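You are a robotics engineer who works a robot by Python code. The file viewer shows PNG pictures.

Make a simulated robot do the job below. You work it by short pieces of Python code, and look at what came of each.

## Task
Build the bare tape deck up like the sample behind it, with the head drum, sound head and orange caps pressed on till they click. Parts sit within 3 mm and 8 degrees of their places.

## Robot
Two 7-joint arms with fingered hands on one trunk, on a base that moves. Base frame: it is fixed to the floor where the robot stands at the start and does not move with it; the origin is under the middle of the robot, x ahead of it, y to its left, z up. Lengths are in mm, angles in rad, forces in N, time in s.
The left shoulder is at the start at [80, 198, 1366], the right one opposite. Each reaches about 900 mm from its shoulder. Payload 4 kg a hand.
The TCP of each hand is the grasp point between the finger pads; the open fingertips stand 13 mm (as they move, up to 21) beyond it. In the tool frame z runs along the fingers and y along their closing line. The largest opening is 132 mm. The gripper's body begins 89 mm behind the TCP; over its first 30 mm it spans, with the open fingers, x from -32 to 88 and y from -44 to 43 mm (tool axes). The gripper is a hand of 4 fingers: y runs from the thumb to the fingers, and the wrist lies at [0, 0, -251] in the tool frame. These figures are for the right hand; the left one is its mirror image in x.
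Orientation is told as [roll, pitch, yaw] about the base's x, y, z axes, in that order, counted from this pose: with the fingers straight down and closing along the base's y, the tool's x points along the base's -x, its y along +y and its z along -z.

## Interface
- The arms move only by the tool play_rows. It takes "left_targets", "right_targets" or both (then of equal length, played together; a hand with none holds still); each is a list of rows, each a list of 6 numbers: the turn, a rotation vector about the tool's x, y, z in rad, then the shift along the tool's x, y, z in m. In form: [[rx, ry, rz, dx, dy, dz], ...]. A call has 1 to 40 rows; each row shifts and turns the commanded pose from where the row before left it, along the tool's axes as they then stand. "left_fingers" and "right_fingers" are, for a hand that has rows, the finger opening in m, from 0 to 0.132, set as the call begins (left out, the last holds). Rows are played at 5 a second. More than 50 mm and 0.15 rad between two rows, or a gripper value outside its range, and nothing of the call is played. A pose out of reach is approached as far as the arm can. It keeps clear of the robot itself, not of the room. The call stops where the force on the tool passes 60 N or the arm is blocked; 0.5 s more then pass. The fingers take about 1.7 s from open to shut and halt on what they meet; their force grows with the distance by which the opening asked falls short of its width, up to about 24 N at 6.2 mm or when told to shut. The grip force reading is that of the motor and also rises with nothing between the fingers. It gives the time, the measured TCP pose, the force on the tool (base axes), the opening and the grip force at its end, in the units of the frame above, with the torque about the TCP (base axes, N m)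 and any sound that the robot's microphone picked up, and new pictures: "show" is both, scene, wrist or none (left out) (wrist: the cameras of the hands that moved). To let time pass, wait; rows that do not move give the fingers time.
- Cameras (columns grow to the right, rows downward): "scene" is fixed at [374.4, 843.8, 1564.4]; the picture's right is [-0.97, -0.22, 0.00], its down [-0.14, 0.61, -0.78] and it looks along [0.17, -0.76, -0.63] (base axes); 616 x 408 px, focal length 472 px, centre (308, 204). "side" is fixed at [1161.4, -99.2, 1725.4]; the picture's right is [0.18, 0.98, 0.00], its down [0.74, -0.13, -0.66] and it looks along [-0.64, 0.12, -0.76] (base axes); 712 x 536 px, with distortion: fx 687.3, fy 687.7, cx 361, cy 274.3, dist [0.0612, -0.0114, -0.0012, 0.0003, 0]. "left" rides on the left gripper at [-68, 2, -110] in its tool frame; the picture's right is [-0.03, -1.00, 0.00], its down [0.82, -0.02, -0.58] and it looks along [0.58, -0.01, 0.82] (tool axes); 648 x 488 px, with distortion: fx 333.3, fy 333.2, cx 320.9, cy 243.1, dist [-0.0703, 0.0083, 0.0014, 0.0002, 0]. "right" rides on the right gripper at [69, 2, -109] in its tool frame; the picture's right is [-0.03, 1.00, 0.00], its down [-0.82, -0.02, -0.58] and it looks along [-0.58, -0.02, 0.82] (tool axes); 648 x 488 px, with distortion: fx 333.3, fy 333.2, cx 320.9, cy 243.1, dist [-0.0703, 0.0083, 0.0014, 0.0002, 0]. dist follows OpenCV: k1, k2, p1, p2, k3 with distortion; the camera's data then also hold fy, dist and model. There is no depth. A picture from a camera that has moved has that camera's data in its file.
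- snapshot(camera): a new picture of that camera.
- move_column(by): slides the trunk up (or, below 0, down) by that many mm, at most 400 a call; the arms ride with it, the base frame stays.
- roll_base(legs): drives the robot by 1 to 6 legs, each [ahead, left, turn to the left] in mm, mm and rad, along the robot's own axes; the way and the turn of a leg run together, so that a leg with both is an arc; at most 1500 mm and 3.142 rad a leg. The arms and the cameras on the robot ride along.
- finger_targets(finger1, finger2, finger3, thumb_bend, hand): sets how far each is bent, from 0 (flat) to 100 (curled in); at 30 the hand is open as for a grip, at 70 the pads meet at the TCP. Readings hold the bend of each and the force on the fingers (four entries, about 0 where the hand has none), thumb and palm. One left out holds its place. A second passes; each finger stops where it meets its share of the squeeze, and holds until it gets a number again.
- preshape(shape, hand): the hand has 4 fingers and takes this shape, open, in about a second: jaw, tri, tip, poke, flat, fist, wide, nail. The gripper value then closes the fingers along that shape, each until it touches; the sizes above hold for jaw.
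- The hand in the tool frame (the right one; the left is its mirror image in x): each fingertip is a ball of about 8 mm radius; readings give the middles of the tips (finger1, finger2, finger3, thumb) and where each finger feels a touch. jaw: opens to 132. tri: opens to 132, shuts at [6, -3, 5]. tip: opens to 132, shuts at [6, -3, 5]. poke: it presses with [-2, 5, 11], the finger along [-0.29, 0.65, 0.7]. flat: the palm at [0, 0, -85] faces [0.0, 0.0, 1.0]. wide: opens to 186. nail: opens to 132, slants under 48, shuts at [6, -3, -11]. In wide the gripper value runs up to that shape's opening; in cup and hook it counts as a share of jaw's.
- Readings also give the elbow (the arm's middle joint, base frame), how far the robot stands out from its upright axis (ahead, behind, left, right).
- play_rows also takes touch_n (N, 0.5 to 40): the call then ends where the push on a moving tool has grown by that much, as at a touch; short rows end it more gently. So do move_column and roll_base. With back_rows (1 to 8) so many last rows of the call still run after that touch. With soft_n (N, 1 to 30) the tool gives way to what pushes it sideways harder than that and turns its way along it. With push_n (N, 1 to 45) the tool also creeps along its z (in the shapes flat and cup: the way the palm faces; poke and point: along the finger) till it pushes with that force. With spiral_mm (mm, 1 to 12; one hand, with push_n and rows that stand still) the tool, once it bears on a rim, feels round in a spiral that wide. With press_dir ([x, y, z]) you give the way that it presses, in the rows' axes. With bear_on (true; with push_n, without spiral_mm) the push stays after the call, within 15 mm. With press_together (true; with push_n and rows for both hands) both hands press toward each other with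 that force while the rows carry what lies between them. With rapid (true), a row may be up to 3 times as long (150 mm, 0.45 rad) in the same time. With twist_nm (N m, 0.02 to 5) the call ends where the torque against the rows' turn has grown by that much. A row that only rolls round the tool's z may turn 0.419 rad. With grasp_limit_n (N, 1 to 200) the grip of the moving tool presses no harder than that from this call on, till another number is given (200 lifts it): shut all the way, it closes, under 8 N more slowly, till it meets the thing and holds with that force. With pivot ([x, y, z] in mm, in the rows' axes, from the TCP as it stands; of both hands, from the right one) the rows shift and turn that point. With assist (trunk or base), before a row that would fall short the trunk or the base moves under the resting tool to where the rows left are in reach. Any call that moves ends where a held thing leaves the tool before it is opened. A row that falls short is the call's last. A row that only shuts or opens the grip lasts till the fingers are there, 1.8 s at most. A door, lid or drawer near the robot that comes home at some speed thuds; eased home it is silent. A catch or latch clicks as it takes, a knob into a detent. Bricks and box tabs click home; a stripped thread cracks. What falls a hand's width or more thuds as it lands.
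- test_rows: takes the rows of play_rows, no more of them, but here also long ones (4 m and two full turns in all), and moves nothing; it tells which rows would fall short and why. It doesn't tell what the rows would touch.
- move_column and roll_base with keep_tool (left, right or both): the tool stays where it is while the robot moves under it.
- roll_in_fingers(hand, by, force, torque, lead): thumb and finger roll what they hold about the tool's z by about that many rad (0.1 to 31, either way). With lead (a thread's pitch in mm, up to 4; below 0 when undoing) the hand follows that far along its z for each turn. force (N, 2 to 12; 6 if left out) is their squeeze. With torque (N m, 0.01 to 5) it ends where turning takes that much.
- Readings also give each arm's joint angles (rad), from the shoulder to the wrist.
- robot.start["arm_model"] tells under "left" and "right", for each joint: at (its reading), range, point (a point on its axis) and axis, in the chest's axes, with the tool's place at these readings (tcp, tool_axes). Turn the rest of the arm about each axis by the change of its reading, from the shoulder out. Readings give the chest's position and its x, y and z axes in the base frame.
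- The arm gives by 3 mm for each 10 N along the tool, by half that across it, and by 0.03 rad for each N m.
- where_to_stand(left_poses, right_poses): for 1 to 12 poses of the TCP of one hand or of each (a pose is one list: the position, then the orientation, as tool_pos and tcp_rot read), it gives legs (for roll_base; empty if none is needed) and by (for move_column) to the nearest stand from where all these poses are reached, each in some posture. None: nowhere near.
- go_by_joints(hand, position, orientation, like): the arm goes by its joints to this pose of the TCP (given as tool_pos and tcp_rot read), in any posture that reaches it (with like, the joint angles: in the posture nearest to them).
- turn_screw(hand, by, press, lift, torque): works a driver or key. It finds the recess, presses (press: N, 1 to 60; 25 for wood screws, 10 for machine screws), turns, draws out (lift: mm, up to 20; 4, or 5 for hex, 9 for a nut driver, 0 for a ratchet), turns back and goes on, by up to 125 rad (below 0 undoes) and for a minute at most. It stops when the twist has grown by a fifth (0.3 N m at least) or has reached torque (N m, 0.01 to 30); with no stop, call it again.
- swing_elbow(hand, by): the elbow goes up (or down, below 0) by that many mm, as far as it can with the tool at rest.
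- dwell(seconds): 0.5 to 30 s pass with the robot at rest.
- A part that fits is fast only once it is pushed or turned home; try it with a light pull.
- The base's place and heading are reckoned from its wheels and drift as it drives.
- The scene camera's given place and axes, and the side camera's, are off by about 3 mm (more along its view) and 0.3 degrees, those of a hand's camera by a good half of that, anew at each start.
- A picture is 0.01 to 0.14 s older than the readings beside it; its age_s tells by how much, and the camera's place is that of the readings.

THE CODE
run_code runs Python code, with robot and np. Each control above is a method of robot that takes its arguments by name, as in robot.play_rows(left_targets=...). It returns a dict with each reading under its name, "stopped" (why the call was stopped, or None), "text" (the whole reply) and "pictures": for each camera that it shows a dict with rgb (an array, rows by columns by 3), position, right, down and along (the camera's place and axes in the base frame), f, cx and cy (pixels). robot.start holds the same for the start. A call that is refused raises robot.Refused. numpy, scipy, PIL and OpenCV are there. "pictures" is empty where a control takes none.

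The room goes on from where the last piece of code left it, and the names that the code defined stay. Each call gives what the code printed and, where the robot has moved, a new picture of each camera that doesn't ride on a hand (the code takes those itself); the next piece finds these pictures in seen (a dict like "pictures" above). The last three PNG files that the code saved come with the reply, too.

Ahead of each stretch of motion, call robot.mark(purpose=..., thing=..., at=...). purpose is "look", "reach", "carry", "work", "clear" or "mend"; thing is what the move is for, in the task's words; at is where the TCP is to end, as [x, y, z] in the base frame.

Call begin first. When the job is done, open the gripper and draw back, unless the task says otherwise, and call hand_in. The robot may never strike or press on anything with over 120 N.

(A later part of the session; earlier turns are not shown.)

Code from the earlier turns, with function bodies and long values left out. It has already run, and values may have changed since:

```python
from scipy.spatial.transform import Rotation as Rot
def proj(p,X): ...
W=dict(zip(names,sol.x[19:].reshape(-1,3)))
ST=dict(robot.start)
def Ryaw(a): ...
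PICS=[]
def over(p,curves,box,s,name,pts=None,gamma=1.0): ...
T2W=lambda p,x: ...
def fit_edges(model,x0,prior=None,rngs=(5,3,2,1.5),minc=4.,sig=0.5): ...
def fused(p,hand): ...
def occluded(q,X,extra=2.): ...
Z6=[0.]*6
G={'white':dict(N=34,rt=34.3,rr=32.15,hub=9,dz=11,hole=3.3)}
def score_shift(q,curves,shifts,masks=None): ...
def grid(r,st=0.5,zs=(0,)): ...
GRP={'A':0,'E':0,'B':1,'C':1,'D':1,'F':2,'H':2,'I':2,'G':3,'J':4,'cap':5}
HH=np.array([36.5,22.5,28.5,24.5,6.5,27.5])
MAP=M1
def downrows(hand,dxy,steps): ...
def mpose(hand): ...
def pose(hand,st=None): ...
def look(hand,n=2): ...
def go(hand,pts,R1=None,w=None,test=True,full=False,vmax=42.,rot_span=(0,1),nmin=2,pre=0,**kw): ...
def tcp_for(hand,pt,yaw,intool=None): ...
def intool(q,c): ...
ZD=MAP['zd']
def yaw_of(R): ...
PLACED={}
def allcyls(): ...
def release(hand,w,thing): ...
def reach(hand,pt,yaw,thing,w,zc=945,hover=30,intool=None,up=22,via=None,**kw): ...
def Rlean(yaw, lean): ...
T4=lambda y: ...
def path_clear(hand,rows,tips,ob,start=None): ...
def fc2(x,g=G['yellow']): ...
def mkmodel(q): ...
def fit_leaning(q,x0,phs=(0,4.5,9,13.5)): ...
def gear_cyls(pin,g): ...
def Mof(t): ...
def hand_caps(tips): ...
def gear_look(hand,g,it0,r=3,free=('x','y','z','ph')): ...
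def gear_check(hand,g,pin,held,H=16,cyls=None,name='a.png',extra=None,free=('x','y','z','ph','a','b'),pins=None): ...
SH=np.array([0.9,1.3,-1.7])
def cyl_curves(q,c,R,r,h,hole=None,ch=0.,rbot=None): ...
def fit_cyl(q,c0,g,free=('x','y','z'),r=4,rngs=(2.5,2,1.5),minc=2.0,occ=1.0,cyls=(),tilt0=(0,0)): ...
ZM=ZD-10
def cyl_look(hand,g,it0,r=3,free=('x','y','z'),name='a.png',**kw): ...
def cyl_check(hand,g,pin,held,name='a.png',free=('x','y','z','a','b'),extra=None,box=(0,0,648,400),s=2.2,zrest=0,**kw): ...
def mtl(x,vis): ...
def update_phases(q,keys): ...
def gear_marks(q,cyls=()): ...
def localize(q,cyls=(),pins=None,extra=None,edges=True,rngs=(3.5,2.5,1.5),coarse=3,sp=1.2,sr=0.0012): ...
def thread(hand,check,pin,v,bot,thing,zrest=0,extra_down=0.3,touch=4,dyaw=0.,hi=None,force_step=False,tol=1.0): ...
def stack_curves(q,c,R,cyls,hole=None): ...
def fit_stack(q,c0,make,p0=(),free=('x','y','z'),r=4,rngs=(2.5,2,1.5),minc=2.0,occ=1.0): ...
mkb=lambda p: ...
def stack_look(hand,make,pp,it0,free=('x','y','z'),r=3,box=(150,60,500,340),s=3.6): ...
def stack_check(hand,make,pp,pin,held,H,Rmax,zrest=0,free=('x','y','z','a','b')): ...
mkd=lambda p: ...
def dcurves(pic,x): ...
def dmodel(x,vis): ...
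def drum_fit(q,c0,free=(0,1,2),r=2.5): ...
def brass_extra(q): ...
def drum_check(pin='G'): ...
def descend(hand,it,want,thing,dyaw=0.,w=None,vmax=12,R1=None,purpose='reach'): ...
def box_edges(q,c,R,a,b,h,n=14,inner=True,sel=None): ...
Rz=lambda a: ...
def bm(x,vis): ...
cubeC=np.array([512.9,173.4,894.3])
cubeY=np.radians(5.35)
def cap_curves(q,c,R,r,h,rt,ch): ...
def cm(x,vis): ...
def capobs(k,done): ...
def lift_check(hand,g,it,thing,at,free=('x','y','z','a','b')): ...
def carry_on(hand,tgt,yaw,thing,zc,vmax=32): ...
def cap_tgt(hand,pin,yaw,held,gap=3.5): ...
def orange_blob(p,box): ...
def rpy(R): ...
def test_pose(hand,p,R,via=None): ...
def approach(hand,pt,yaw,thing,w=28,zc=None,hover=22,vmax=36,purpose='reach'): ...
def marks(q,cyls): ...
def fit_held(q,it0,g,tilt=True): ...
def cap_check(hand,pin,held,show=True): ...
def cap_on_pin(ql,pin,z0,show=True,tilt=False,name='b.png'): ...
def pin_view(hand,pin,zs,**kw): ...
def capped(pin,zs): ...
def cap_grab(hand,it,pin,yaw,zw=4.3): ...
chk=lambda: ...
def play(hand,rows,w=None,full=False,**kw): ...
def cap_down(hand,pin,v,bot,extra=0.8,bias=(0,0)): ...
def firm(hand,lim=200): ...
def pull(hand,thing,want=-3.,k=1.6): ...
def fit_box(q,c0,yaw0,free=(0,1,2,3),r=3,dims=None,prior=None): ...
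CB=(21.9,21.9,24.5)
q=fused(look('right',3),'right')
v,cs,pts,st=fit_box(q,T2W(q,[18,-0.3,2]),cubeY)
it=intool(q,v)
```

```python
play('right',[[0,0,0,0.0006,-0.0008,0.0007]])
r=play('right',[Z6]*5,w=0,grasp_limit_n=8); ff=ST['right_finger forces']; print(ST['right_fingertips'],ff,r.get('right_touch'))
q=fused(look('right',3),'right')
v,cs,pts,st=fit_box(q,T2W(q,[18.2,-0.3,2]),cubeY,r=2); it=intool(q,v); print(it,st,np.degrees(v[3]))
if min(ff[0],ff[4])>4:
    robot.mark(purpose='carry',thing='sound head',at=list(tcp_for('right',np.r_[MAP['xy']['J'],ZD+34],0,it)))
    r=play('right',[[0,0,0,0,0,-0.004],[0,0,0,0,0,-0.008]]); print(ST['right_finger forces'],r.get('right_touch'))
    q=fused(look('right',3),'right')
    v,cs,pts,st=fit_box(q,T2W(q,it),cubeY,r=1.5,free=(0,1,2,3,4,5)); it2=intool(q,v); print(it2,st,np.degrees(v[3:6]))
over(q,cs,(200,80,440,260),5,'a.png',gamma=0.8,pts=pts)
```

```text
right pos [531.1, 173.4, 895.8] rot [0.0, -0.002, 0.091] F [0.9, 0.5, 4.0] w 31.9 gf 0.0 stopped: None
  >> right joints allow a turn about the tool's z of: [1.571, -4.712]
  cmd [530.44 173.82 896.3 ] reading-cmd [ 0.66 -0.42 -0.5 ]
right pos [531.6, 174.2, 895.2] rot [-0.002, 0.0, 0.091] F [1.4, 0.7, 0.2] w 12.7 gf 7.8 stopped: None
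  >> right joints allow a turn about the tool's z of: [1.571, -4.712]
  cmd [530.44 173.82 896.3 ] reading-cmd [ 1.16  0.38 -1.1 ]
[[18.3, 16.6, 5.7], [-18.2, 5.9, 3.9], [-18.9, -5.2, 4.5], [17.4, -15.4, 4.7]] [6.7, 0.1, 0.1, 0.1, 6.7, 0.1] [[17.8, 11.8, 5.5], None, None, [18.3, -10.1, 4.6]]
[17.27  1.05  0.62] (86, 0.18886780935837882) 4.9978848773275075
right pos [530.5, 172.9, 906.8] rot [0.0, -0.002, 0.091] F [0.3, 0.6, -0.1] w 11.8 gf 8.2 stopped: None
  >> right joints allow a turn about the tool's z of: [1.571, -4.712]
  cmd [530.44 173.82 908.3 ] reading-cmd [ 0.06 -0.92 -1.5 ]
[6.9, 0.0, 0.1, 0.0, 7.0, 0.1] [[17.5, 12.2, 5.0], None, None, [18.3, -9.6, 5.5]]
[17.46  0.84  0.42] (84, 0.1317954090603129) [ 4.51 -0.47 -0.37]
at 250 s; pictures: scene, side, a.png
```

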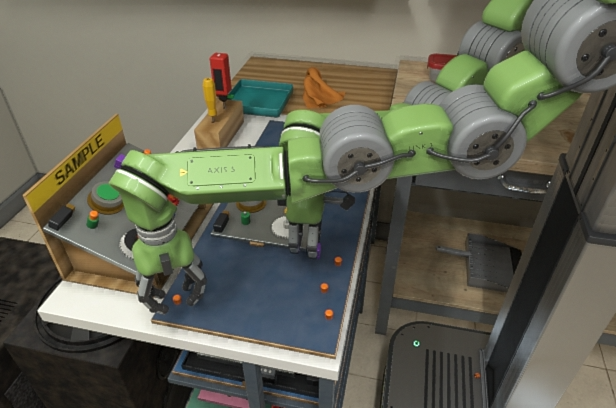

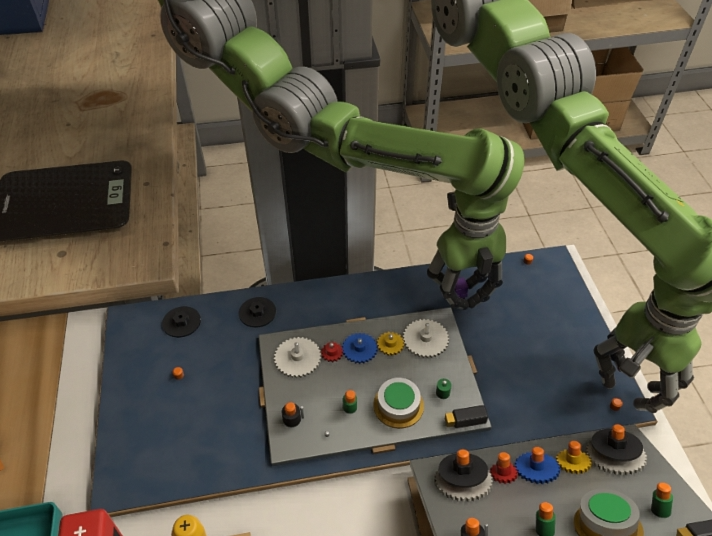

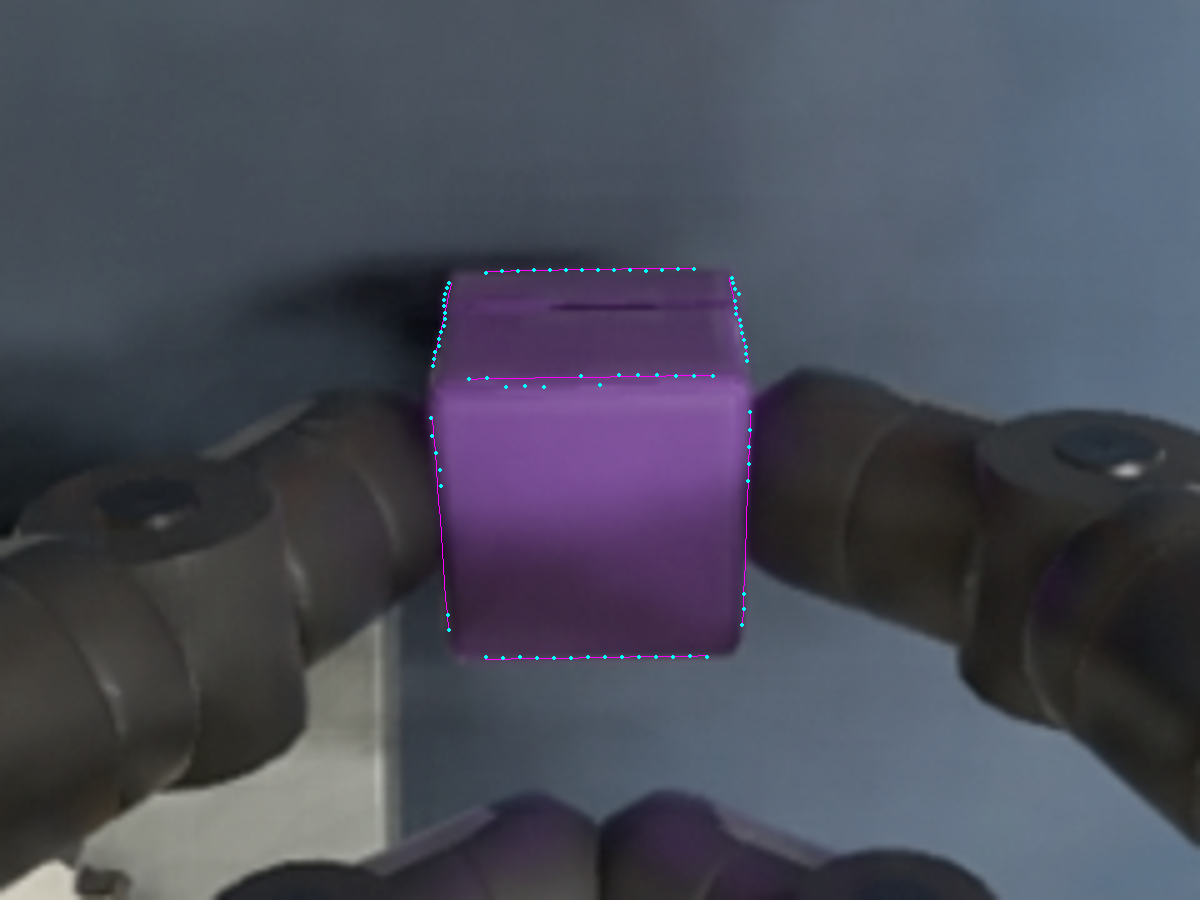

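```python
held=np.array([17.4,0.9,0.5]); yJ=np.radians(0.5)
tgt=tcp_for('right',np.r_[MAP['xy']['J'],ZD+7+3.5+24.5]-np.array([0.4,-0.6,-0.8]),yJ,held)
p0=pose('right')[0]; d=tgt-p0; d[2]=0; u=d/np.linalg.norm(d)
a=p0+u*14; a[2]=938; a2=p0+u*48; a2[2]=953; b=tgt-u*38; b[2]=953; c_=tgt-u*6; c_[2]=936
robot.mark(purpose='carry',thing='sound head',at=list(tgt))
r=go('right',[a,a2,b,c_,tgt],Ryaw(yJ),vmax=22,rot_span=(0,0.8))
def cube_check():
    qa=fused(look('right',3),'right'); c=T2W(qa,held); cy=[(c,16,c[2]-24.5,c[2])]+allcyls()
    ql=localize(qa,cy,extra=lambda q:marks(q,cy))
    v,cs,pts,st=fit_box(ql,T2W(ql,held),0.,r=1.5,free=(0,1,2,3,4,5))
    bot=v[:3]+Rot.from_rotvec([v[4],v[5],0]).apply([0,0,-CB[2]])
    print('cube',v[:3],'yaw,tilt deg',v[3:6]*57.3,st,'in tool',intool(ql,v),'tool-cmd',ql['tp']-pose('right')[0])
    print('pin - bore(bottom)',MAP['xy']['J']-bot[:2],'(top)',MAP['xy']['J']-v[:2],'gap to pin top %.2f'%(bot[2]-ZD-HH[GRP['J']]),'over deck %.2f'%(bot[2]-ZD))
    over(ql,ql['cs']+cs,(0,0,648,400),2.2,'a.png',pts=np.vstack([ql['pts'],pts]))
    return ql,v,bot
if not r['stopped']: ql,v,bot=cube_check()
```

```text
right pos [735.5, -69.3, 916.2] rot [0.003, -0.001, 0.003] F [-0.4, -0.4, 0.4] w 11.7 gf 7.2 stopped: None
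  >> right joints allow a turn about the tool's z of: [1.92, -4.189]
  cmd [735.68 -67.26 916.83] reading-cmd [-0.18 -2.04 -0.63]
loc [ 0.56 -0.4  -0.7 ] [0.99 0.25 0.49] (280, 0.22613669268587602) {'Gd': [0.05, -0.23, 0.01], 'Hc': [0.33, 0.22, -0.19], 'Hr': [-0.12, -0.1, 0.1], 'Ic': [-0.13, 0.4, 0.0], 'Ir': [0.11, 0.13, 0.0]}
cube [719.8  -68.09 913.47] yaw,tilt deg [ 1.03  1.44 -0.44] (79, 0.20140619272902888) in tool [16.89  0.83  2.06] tool-cmd [ 1.01 -1.61 -1.3 ]
pin - bore(bottom) [-1.31  0.36] (top) [-1.13  0.98] gap to pin top 1.45 over deck 8.45
at 255 s; pictures: scene, side, a.png
```

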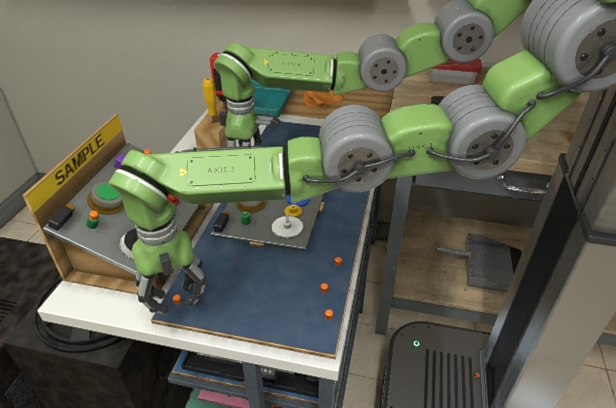

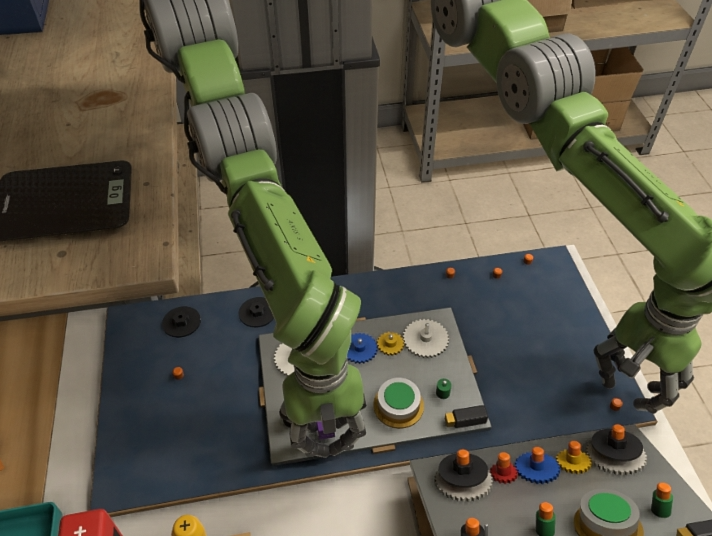

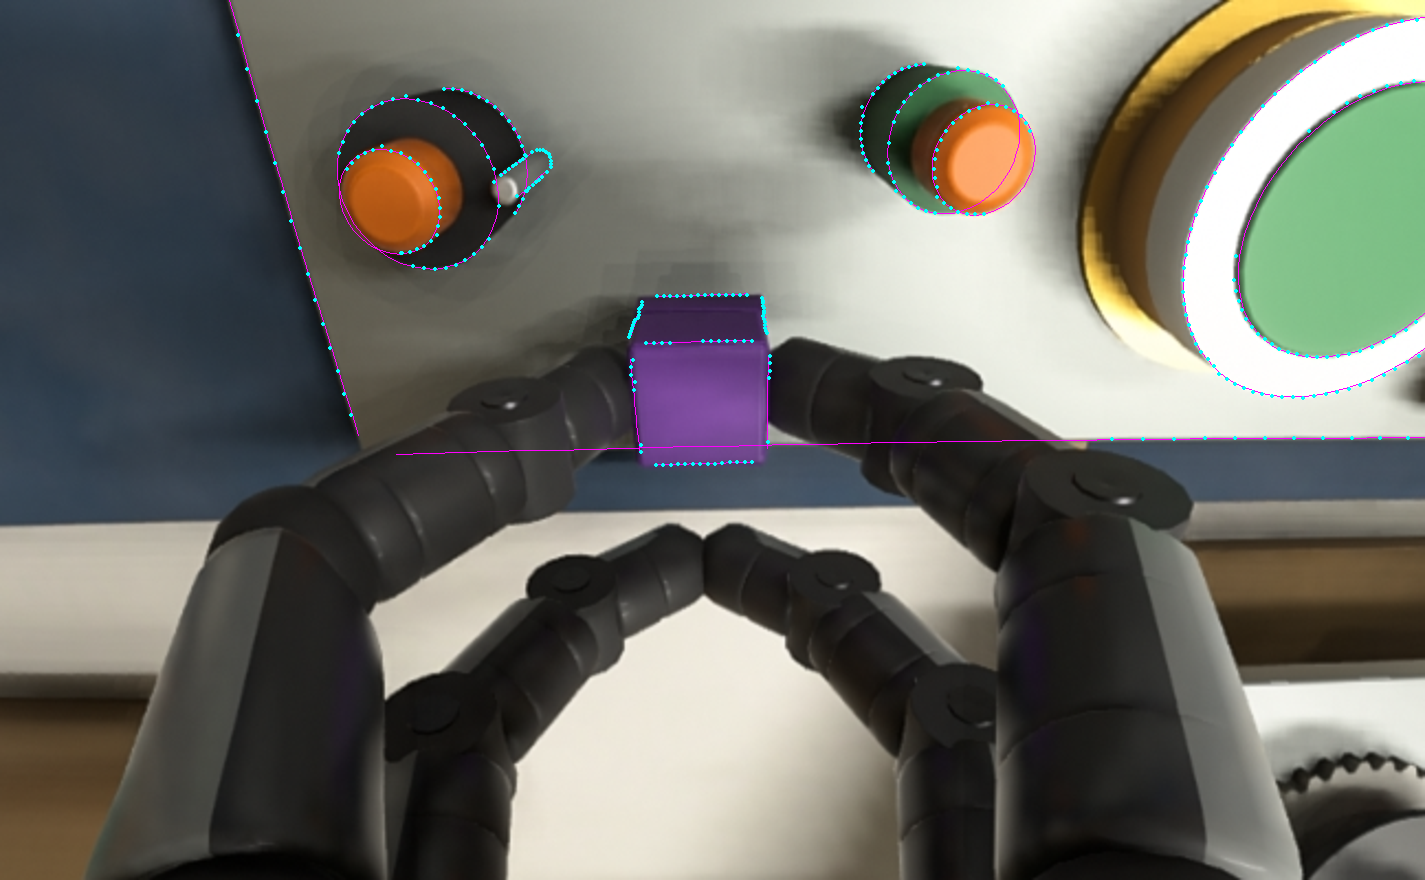

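```python
r=play('right',downrows('right',[-0.75,0.35],[0.5,1.3,1.4,1.4,1.5,1.5,1.4,1.2]),touch_n=3.5)
print(ST['right_finger forces'],r.get('right_touch'))
ql,v,bot=cube_check()
```

```text
right pos [735.1, -68.3, 908.4] rot [0.003, 0.001, 0.004] F [-0.3, 0.9, 1.0] w 11.7 gf 8.2 stopped: stopped in row 8 (right hand): the force on the tool changed by as much as was asked; the commanded pose now lies on the row's line, as far along as the tool got
  >> right joints allow a turn about the tool's z of: [1.92, -4.189] | stopped in row 8 (right hand): the force on the tool changed by as much as was asked; the commanded pose now lies on the row's line, as far along as the tool got
  cmd [734.93 -66.91 908.4 ] reading-cmd [ 0.17 -1.39  0.  ]
[7.3, 0.0, 0.0, 0.0, 7.1, 0.0] [[18.2, 11.8, 5.4], None, None, [18.0, -9.8, 5.2]]
loc [ 0.39  0.18 -0.06] [2.07 0.18 0.32] (263, 0.21868049802801026) {'Gd': [0.04, -0.24, -0.01], 'Hc': [0.29, 0.33, -0.05], 'Hr': [-0.14, -0.11, 0.13], 'Ic': [-0.14, 0.38, 0.0], 'Ir': [0.12, 0.1, -0.04]}
cube [718.78 -67.29 907.45] yaw,tilt deg [ 1.06  2.07 -1.6 ] (84, 0.20050035874147687) in tool [17.13  0.64  0.98] tool-cmd [ 0.98 -0.95  0.01]
pin - bore(bottom) [-0.79 -0.7 ] (top) [-0.11  0.18] gap to pin top -4.56 over deck 2.44
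at 257 s; pictures: scene, side, a.png
```

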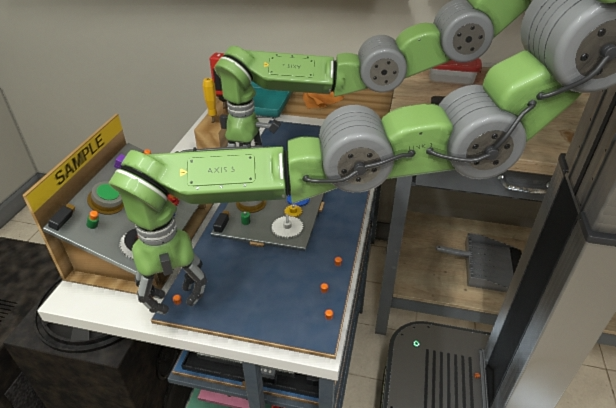

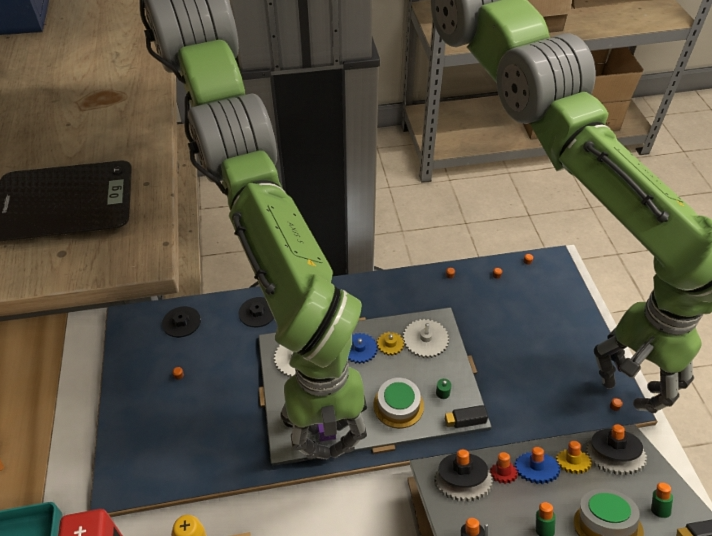

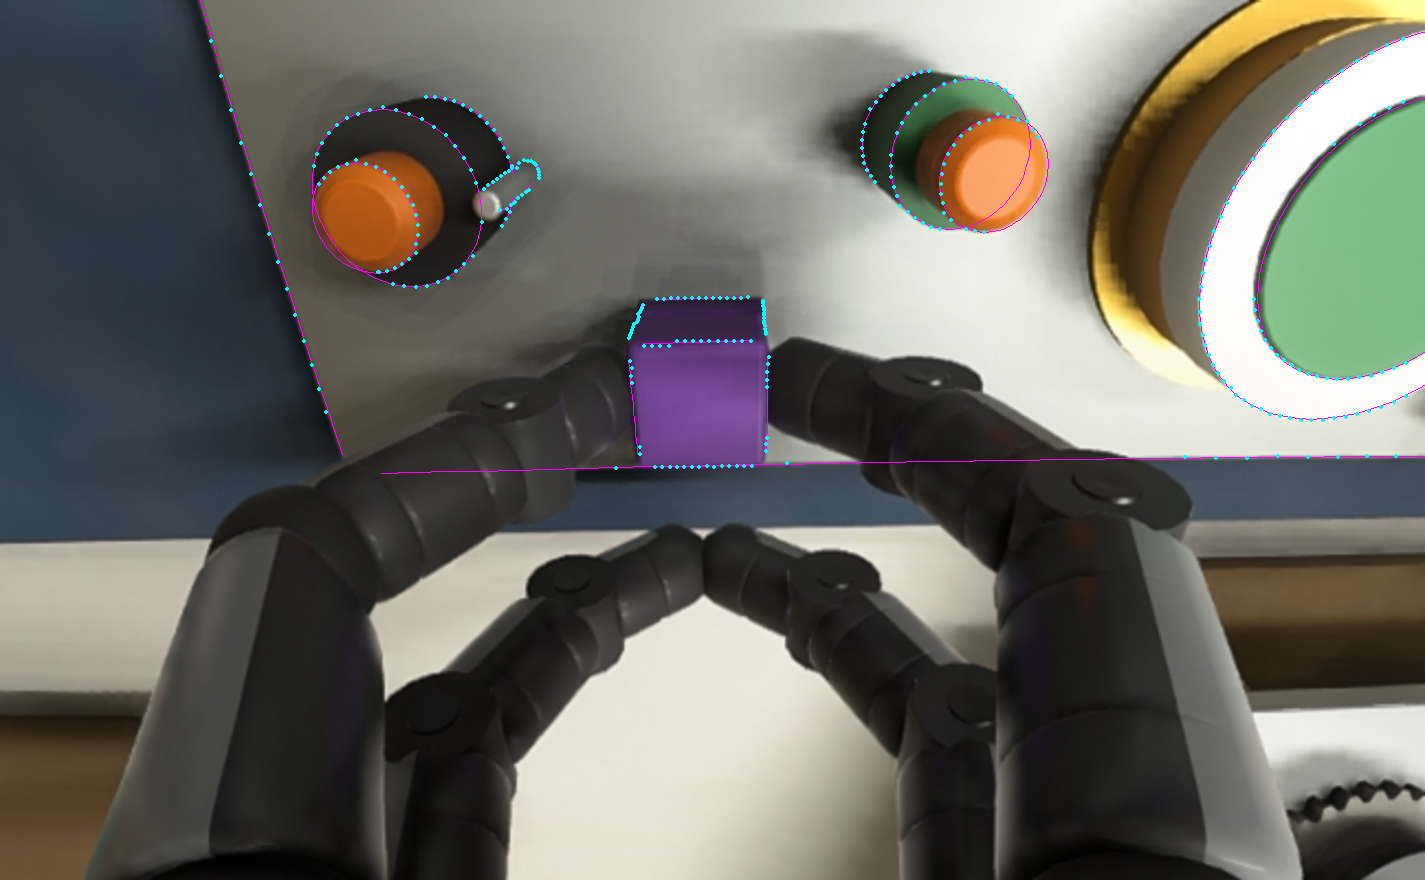

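```python
def press(hand,thing,first=9.6,fmax=18):
    robot.mark(purpose='work',thing=thing,at=list(mpose(hand)[0]+[0,0,-3]))
    r=firm(hand); ff=ST[hand+'_finger forces']
    if r.get('heard'): print('HEARD',r['heard'])
    if min(ff[0],ff[4])<12: print('weak grip'); return False
    d=first
    for i in range(3):
        n=max(2,int(np.ceil(d/2.0)))
        r=play(hand,downrows(hand,[0,0],[d/n]*n)+[Z6]); print(ST[hand+'_finger forces'],r.get(hand+'_touch'))
        if 'snap' in str(r.get('heard')): return True
        fz=ST[hand+'_contact_force'][2]
        if r['stopped'] or fz>fmax-2 or np.hypot(*ST[hand+'_contact_force'][:2])>8: break
        d=float(np.clip((fmax-3-fz)/1.5,2,4))
    return False
ok=press('right','sound head',first=9.0)
print(ok)
ql,v,bot=cube_check()
```

```text
right pos [735.0, -68.6, 907.9] rot [0.003, 0.001, 0.004] F [0.2, 0.5, 0.5] w 12.4 gf 23.8 stopped: None
  >> right joints allow a turn about the tool's z of: [1.92, -4.189]
  cmd [734.93 -66.91 908.4 ] reading-cmd [ 0.07 -1.69 -0.5 ]
[21.2, 0.0, 0.0, 0.0, 21.1, 0.0] [[17.9, 11.9, 3.8], None, None, [17.9, -10.4, 4.2]] None
right pos [736.8, -67.7, 903.2] rot [0.0, 0.003, 0.006] F [-0.5, -2.0, 7.0] w 12.9 gf 23.8 stopped: None
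  >> right joints allow a turn about the tool's z of: [1.745, -4.189] | heard: snap
  cmd [734.93 -66.91 899.4 ] reading-cmd [ 1.87 -0.79  3.8 ]
[22.5, 0.0, 0.1, 0.0, 24.8, 0.0] [[17.9, 11.6, 3.9], None, None, [18.2, -10.0, 4.1]]
True
loc [-0.21 -0.04 -0.03] [ 3.26 -0.07  0.03] (256, 0.23612729339385422) {'Gd': [0.03, -0.19, -0.03], 'Hc': [0.32, 0.32, -0.12], 'Hr': [-0.15, -0.12, 0.09], 'Ic': [-0.14, 0.37, 0.0], 'Ir': [0.14, 0.05, -0.06]}
cube [719.79 -66.14 902.24] yaw,tilt deg [ 0.84 -0.77  0.33] (83, 0.3146435370730198) in tool [16.62  1.85  0.65] tool-cmd [ 1.5  -0.99  3.45]
pin - bore(bottom) [-0.98 -0.65] (top) [-1.12 -0.98] gap to pin top -9.79 over deck -2.79
at 260 s; pictures: scene, side, a.png
```

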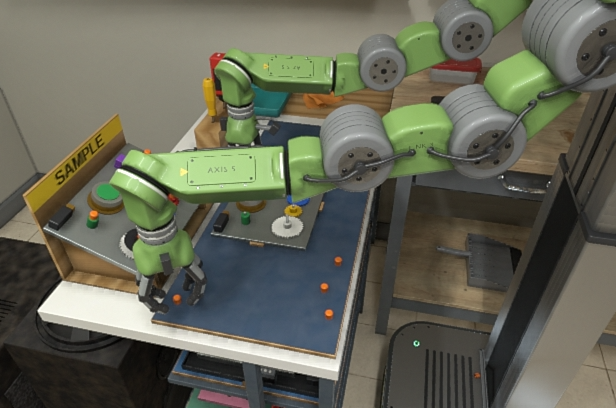

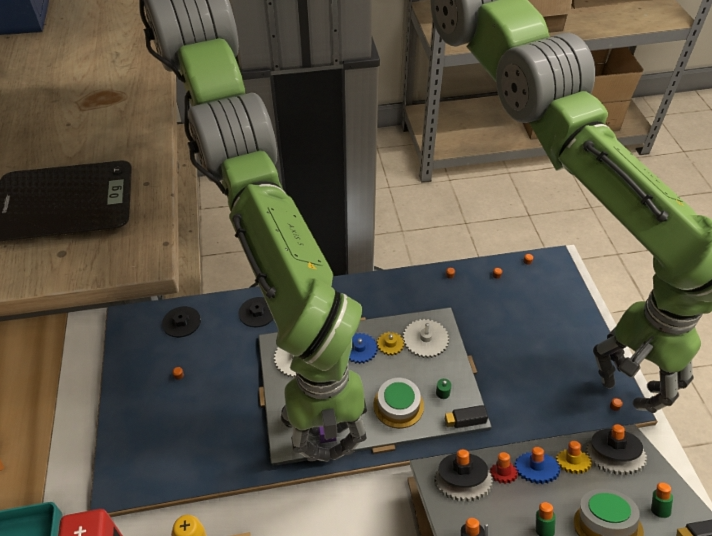

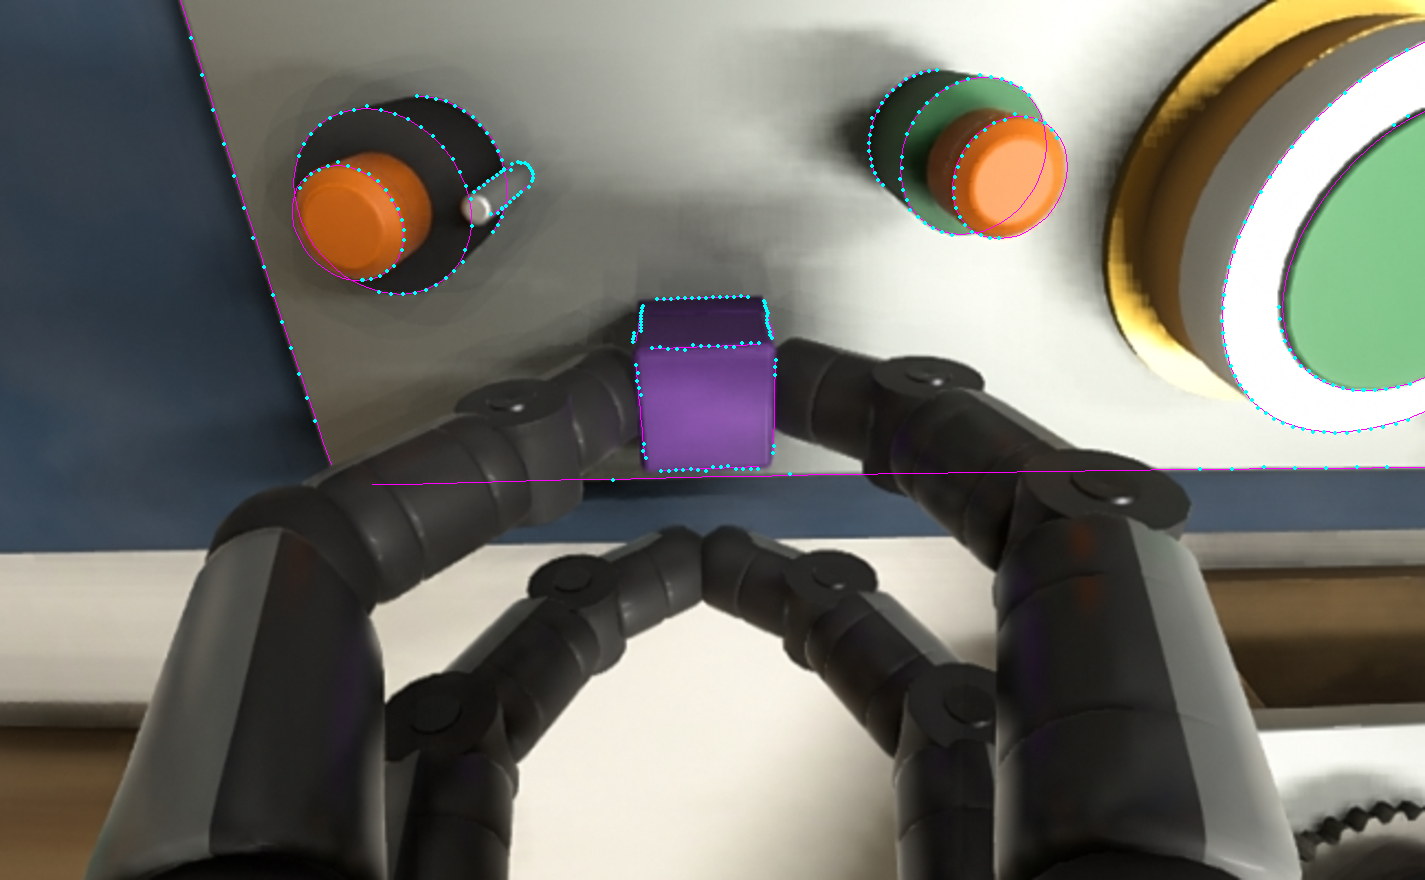

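```python
r=pull('right','sound head',k=1.7)
ql,v,bot=cube_check()
if r['right_mean force'][2]<-1.8 and bot[2]-ZD<1:
    PLACED['cube']=[(MAP['xy']['J'],15,ZD,ZD+24)]
    release('right',30,'sound head')
    yB=np.radians(-18)
    reach('right',W['cap1']+SH,yB,'orange cap',w=26,zc=950,hover=22,up=34)
    q=fused(look('right'),'right')
    q,v,it=cyl_look('right',G['cap'],intool(q,np.r_[(W['cap1']+SH)[:2],ZM+11.5]),r=4,name='b.png')
```

```text
right pos [735.9, -66.7, 903.1] rot [0.004, -0.003, 0.006] F [-0.3, -0.9, -3.3] w 12.4 gf 23.5 stopped: None
  >> right joints allow a turn about the tool's z of: [1.92, -4.189]
  cmd [734.93 -66.91 905.28] reading-cmd [ 0.97  0.21 -2.18]
[21.8, 0.1, 0.0, 0.0, 23.0, 0.1] [0.69, -0.87, -2.87] None
loc [-0.43 -0.08 -0.39] [2.33 0.55 0.19] (257, 0.219768494016029) {'Gd': [-0.01, -0.2, -0.03], 'Hc': [0.29, 0.28, -0.11], 'Hr': [-0.15, -0.12, 0.09], 'Ic': [-0.17, 0.44, 0.0], 'Ir': [0.14, 0.09, 0.02]}
cube [719.99 -66.25 901.48] yaw,tilt deg [ 1.04 -0.49  0.3 ] (81, 0.2662555781209297) in tool [16.09  1.71  2.15] tool-cmd [ 1.16 -0.98 -1.64]
pin - bore(bottom) [-1.19 -0.65] (top) [-1.32 -0.86] gap to pin top -10.55 over deck -3.55
right pos [735.6, -68.0, 905.1] rot [0.004, -0.001, 0.006] F [-0.4, -0.3, -0.7] w 31.6 gf 0.1 stopped: None
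  >> right joints allow a turn about the tool's z of: [1.92, -4.189]
  cmd [734.93 -66.91 905.28] reading-cmd [ 0.67 -1.09 -0.18]
right pos [597.9, -269.5, 907.3] rot [0.006, -0.002, -0.312] F [0.0, 0.3, 0.2] w 26.1 gf 0.1 stopped: None
  >> right joints allow a turn about the tool's z of: [2.443, -4.014]
  cmd [ 598.11 -268.39  907.53] reading-cmd [-0.21 -1.11 -0.23]
(100, 0.0798650773726941) in tool [17.36 -0.82 26.21] tilt [0. 0.] r,h,hole [ 7.03 11.5   0.  ]
at 265 s; pictures: scene, side, a.png, b.png
```

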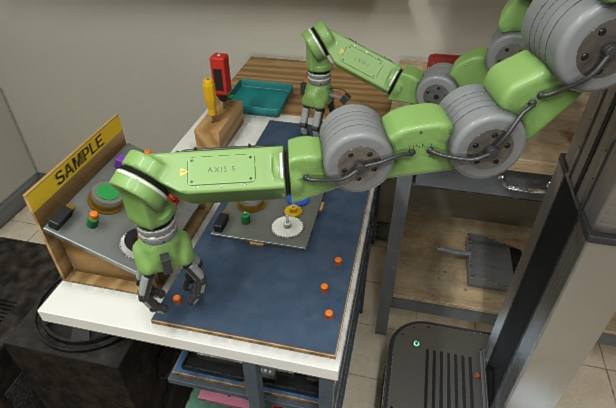

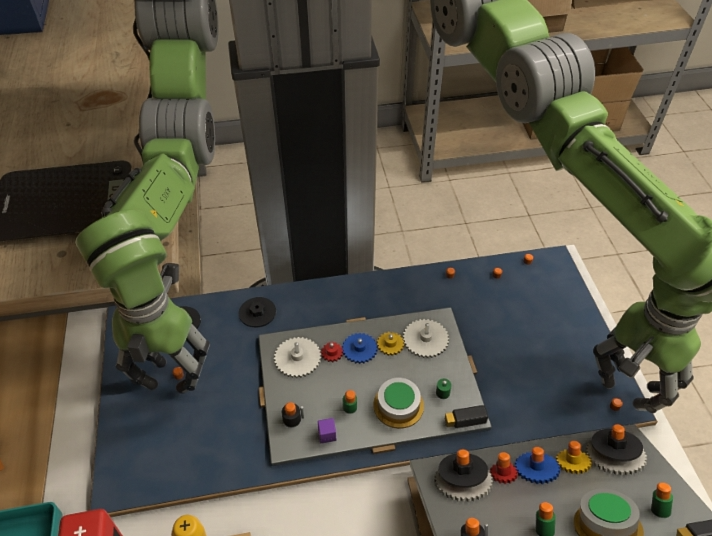

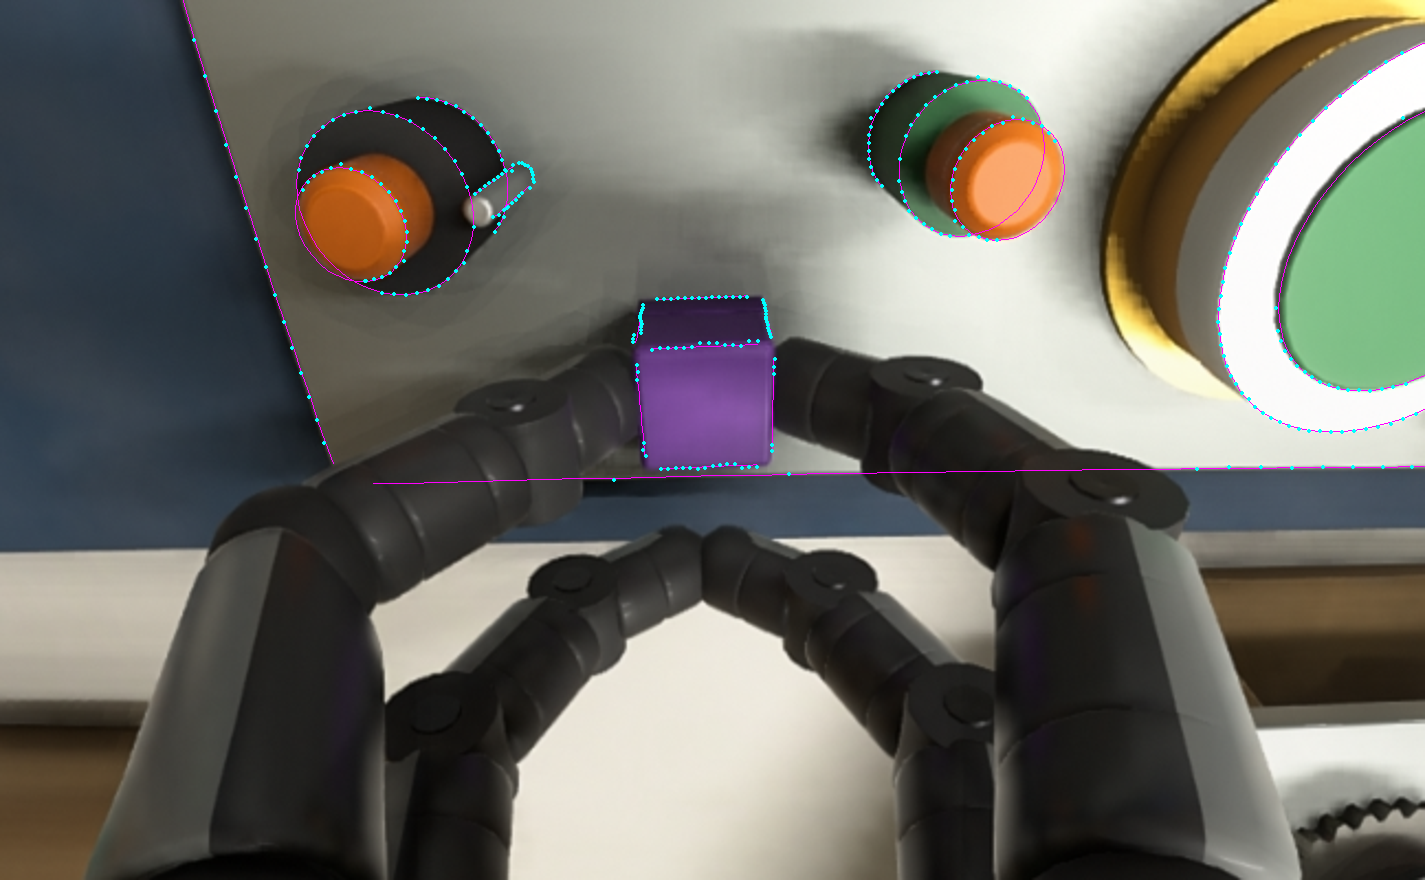

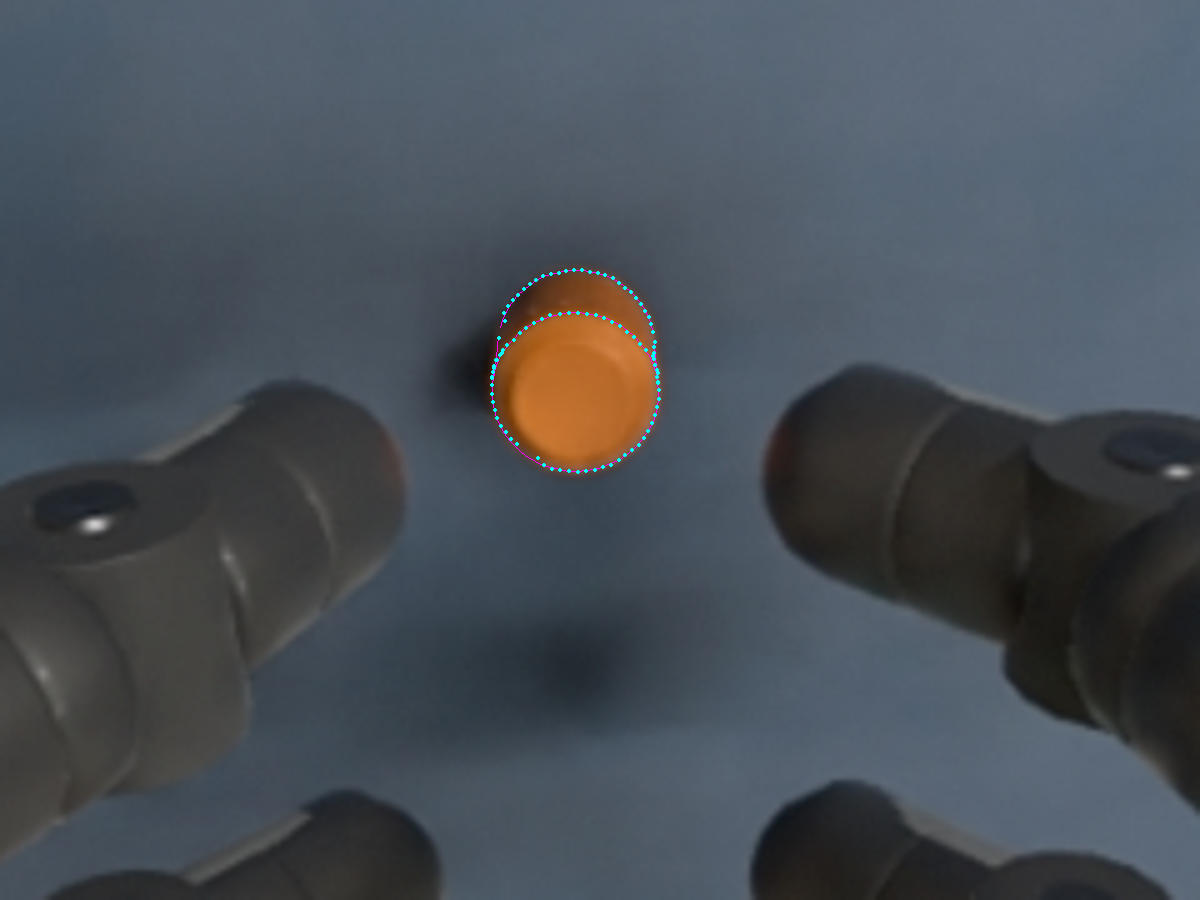

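```python
def cap_fetch(hand,it,pin,yaw,zc,zw=4.7,zoff=0.):
    global held,chk
    it2=cap_grab(hand,it,pin,yaw,zw)
    if it2 is None: return None
    qq=fused(PICS[-1],hand); v,cs,pts,st=fit_held(qq,[it2[0],it2[1],4.0],G['cap']); held=intool(qq,v); print('held',held,v[3:5]*57.3,st)
    if abs(abs(held[0])-17.6)>1.4 or np.abs(v[3:5]).max()>0.09: print('poor grip'); return None
    r=carry_on(hand,cap_tgt(hand,pin,yaw,held,gap=3.5)+[0,0,zoff],yaw,'orange cap',zc=zc,vmax=20)
    chk=lambda:cap_check(hand,pin,held)
    print(ST[hand+'_finger forces'],r.get(hand+'_touch'))
    if r['stopped']: return None
    return chk()
res=cap_fetch('right',it,'B',yB,zc=940,zoff=1.5)
if res: ql,v,bot=res
```

```text
right pos [597.7, -269.8, 887.5] rot [0.003, 0.0, -0.32] F [-0.8, -0.8, -0.8] w 20.0 gf 0.0 stopped: None
  >> right joints allow a turn about the tool's z of: [2.269, -4.014]
  cmd [ 598.05 -269.03  886.02] reading-cmd [-0.35 -0.77  1.48]
(99, 0.0952389802922368) in tool [17.15 -0.25  5.61] tilt [0. 0.] r,h,hole [ 7.03 11.5   0.  ]
right pos [597.7, -269.6, 887.2] rot [0.003, -0.001, -0.32] F [-0.9, 0.2, 4.1] w 21.8 gf 0.1 stopped: None
  >> right joints allow a turn about the tool's z of: [2.269, -4.014]
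  cmd [ 598.31 -269.14  885.01] reading-cmd [-0.61 -0.46  2.19]
(102, 0.1026343337335581) in tool [17.18 -0.43  4.98] tilt [0. 0.] r,h,hole [ 7.03 11.5   0.  ]
right pos [598.0, -270.0, 887.4] rot [0.001, -0.001, -0.318] F [0.8, -0.3, 4.0] w 5.1 gf 4.9 stopped: None
  >> right joints allow a turn about the tool's z of: [2.269, -4.014]
  cmd [ 598.31 -269.14  885.01] reading-cmd [-0.31 -0.86  2.39]
[[18.1, 11.6, 4.7], [-18.2, 6.4, 5.4], [-18.4, -5.8, 5.0], [18.7, -12.9, 6.3]] [5.1, 0.1, 0.0, 0.1, 8.9, 0.0] [[19.1, 5.7, 6.2], None, None, [19.0, -11.2, 9.9]]
(43, 0.09906880833682769) in tool [17.3  -0.46  5.57] tilt [0. 0.] r,h,hole [ 7.03 11.5   0.  ]
right pos [597.5, -271.0, 898.9] rot [0.005, -0.002, -0.32] F [-0.8, 0.0, -0.3] w 6.0 gf 5.3 stopped: None
  >> right joints allow a turn about the tool's z of: [2.269, -4.014]
  cmd [ 598.31 -269.14  897.01] reading-cmd [-0.81 -1.86  1.89]
[5.4, 0.0, 0.1, 0.0, 5.4, 0.0] [[17.4, 5.8, 5.1], None, None, [17.8, -7.3, 5.0]]
(49, 0.08007914204746511) in tool [17.42 -0.45  4.84] tilt [-0.37  0.19] r,h,hole [ 7.03 11.5   0.  ]
moved [ 0.13  0.01 -0.74]
held [17.8  -0.44  4.  ] [-0.38  0.12] (54, 0.10064884336278357)
right pos [605.9, -45.6, 922.9] rot [0.004, -0.002, -0.32] F [-1.0, -0.5, 0.6] w 6.0 gf 4.9 stopped: None
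  >> right joints allow a turn about the tool's z of: [1.92, -4.538]
  cmd [604.74 -45.67 923.03] reading-cmd [ 1.16  0.07 -0.13]
[5.4, 0.1, 0.0, 0.0, 5.4, 0.0] [[18.0, 5.4, 4.7], None, None, [17.5, -7.2, 4.4]]
loc [-0.6   0.49 -0.81] [-0.91 -1.68  0.86] (649, 0.28430450218082837) {'A': [-0.31, -0.32, 0.02], 'B': [0.12, 0.25, -0.51], 'C': [-0.01, -0.25, 0.2], 'D': [0.12, -0.06, 0.2], 'E': [-0.19, 0.15, 0.17], 'Fr': [0.07, -0.13, -0.01], 'Gd': [-0.06, -0.22, 0.1], 'Ic': [-0.06, 0.01, -0.0], 'Ir': [0.06, 0.07, -0.13]}
cap [587.98 -39.9  918.43] tilt deg [-1.08  0.94] dr -0.09 (57, 0.10545204514761966) in tool [17.75 -0.42  4.  ] tool-cmd [ 0.21  0.6  -0.55]
pin - bore(bottom) [ 0.48 -0.78] (top) [ 0.29 -0.99] gap to pin top 3.20 to seat 8.30
at 274 s; pictures: scene, side, a.png
```

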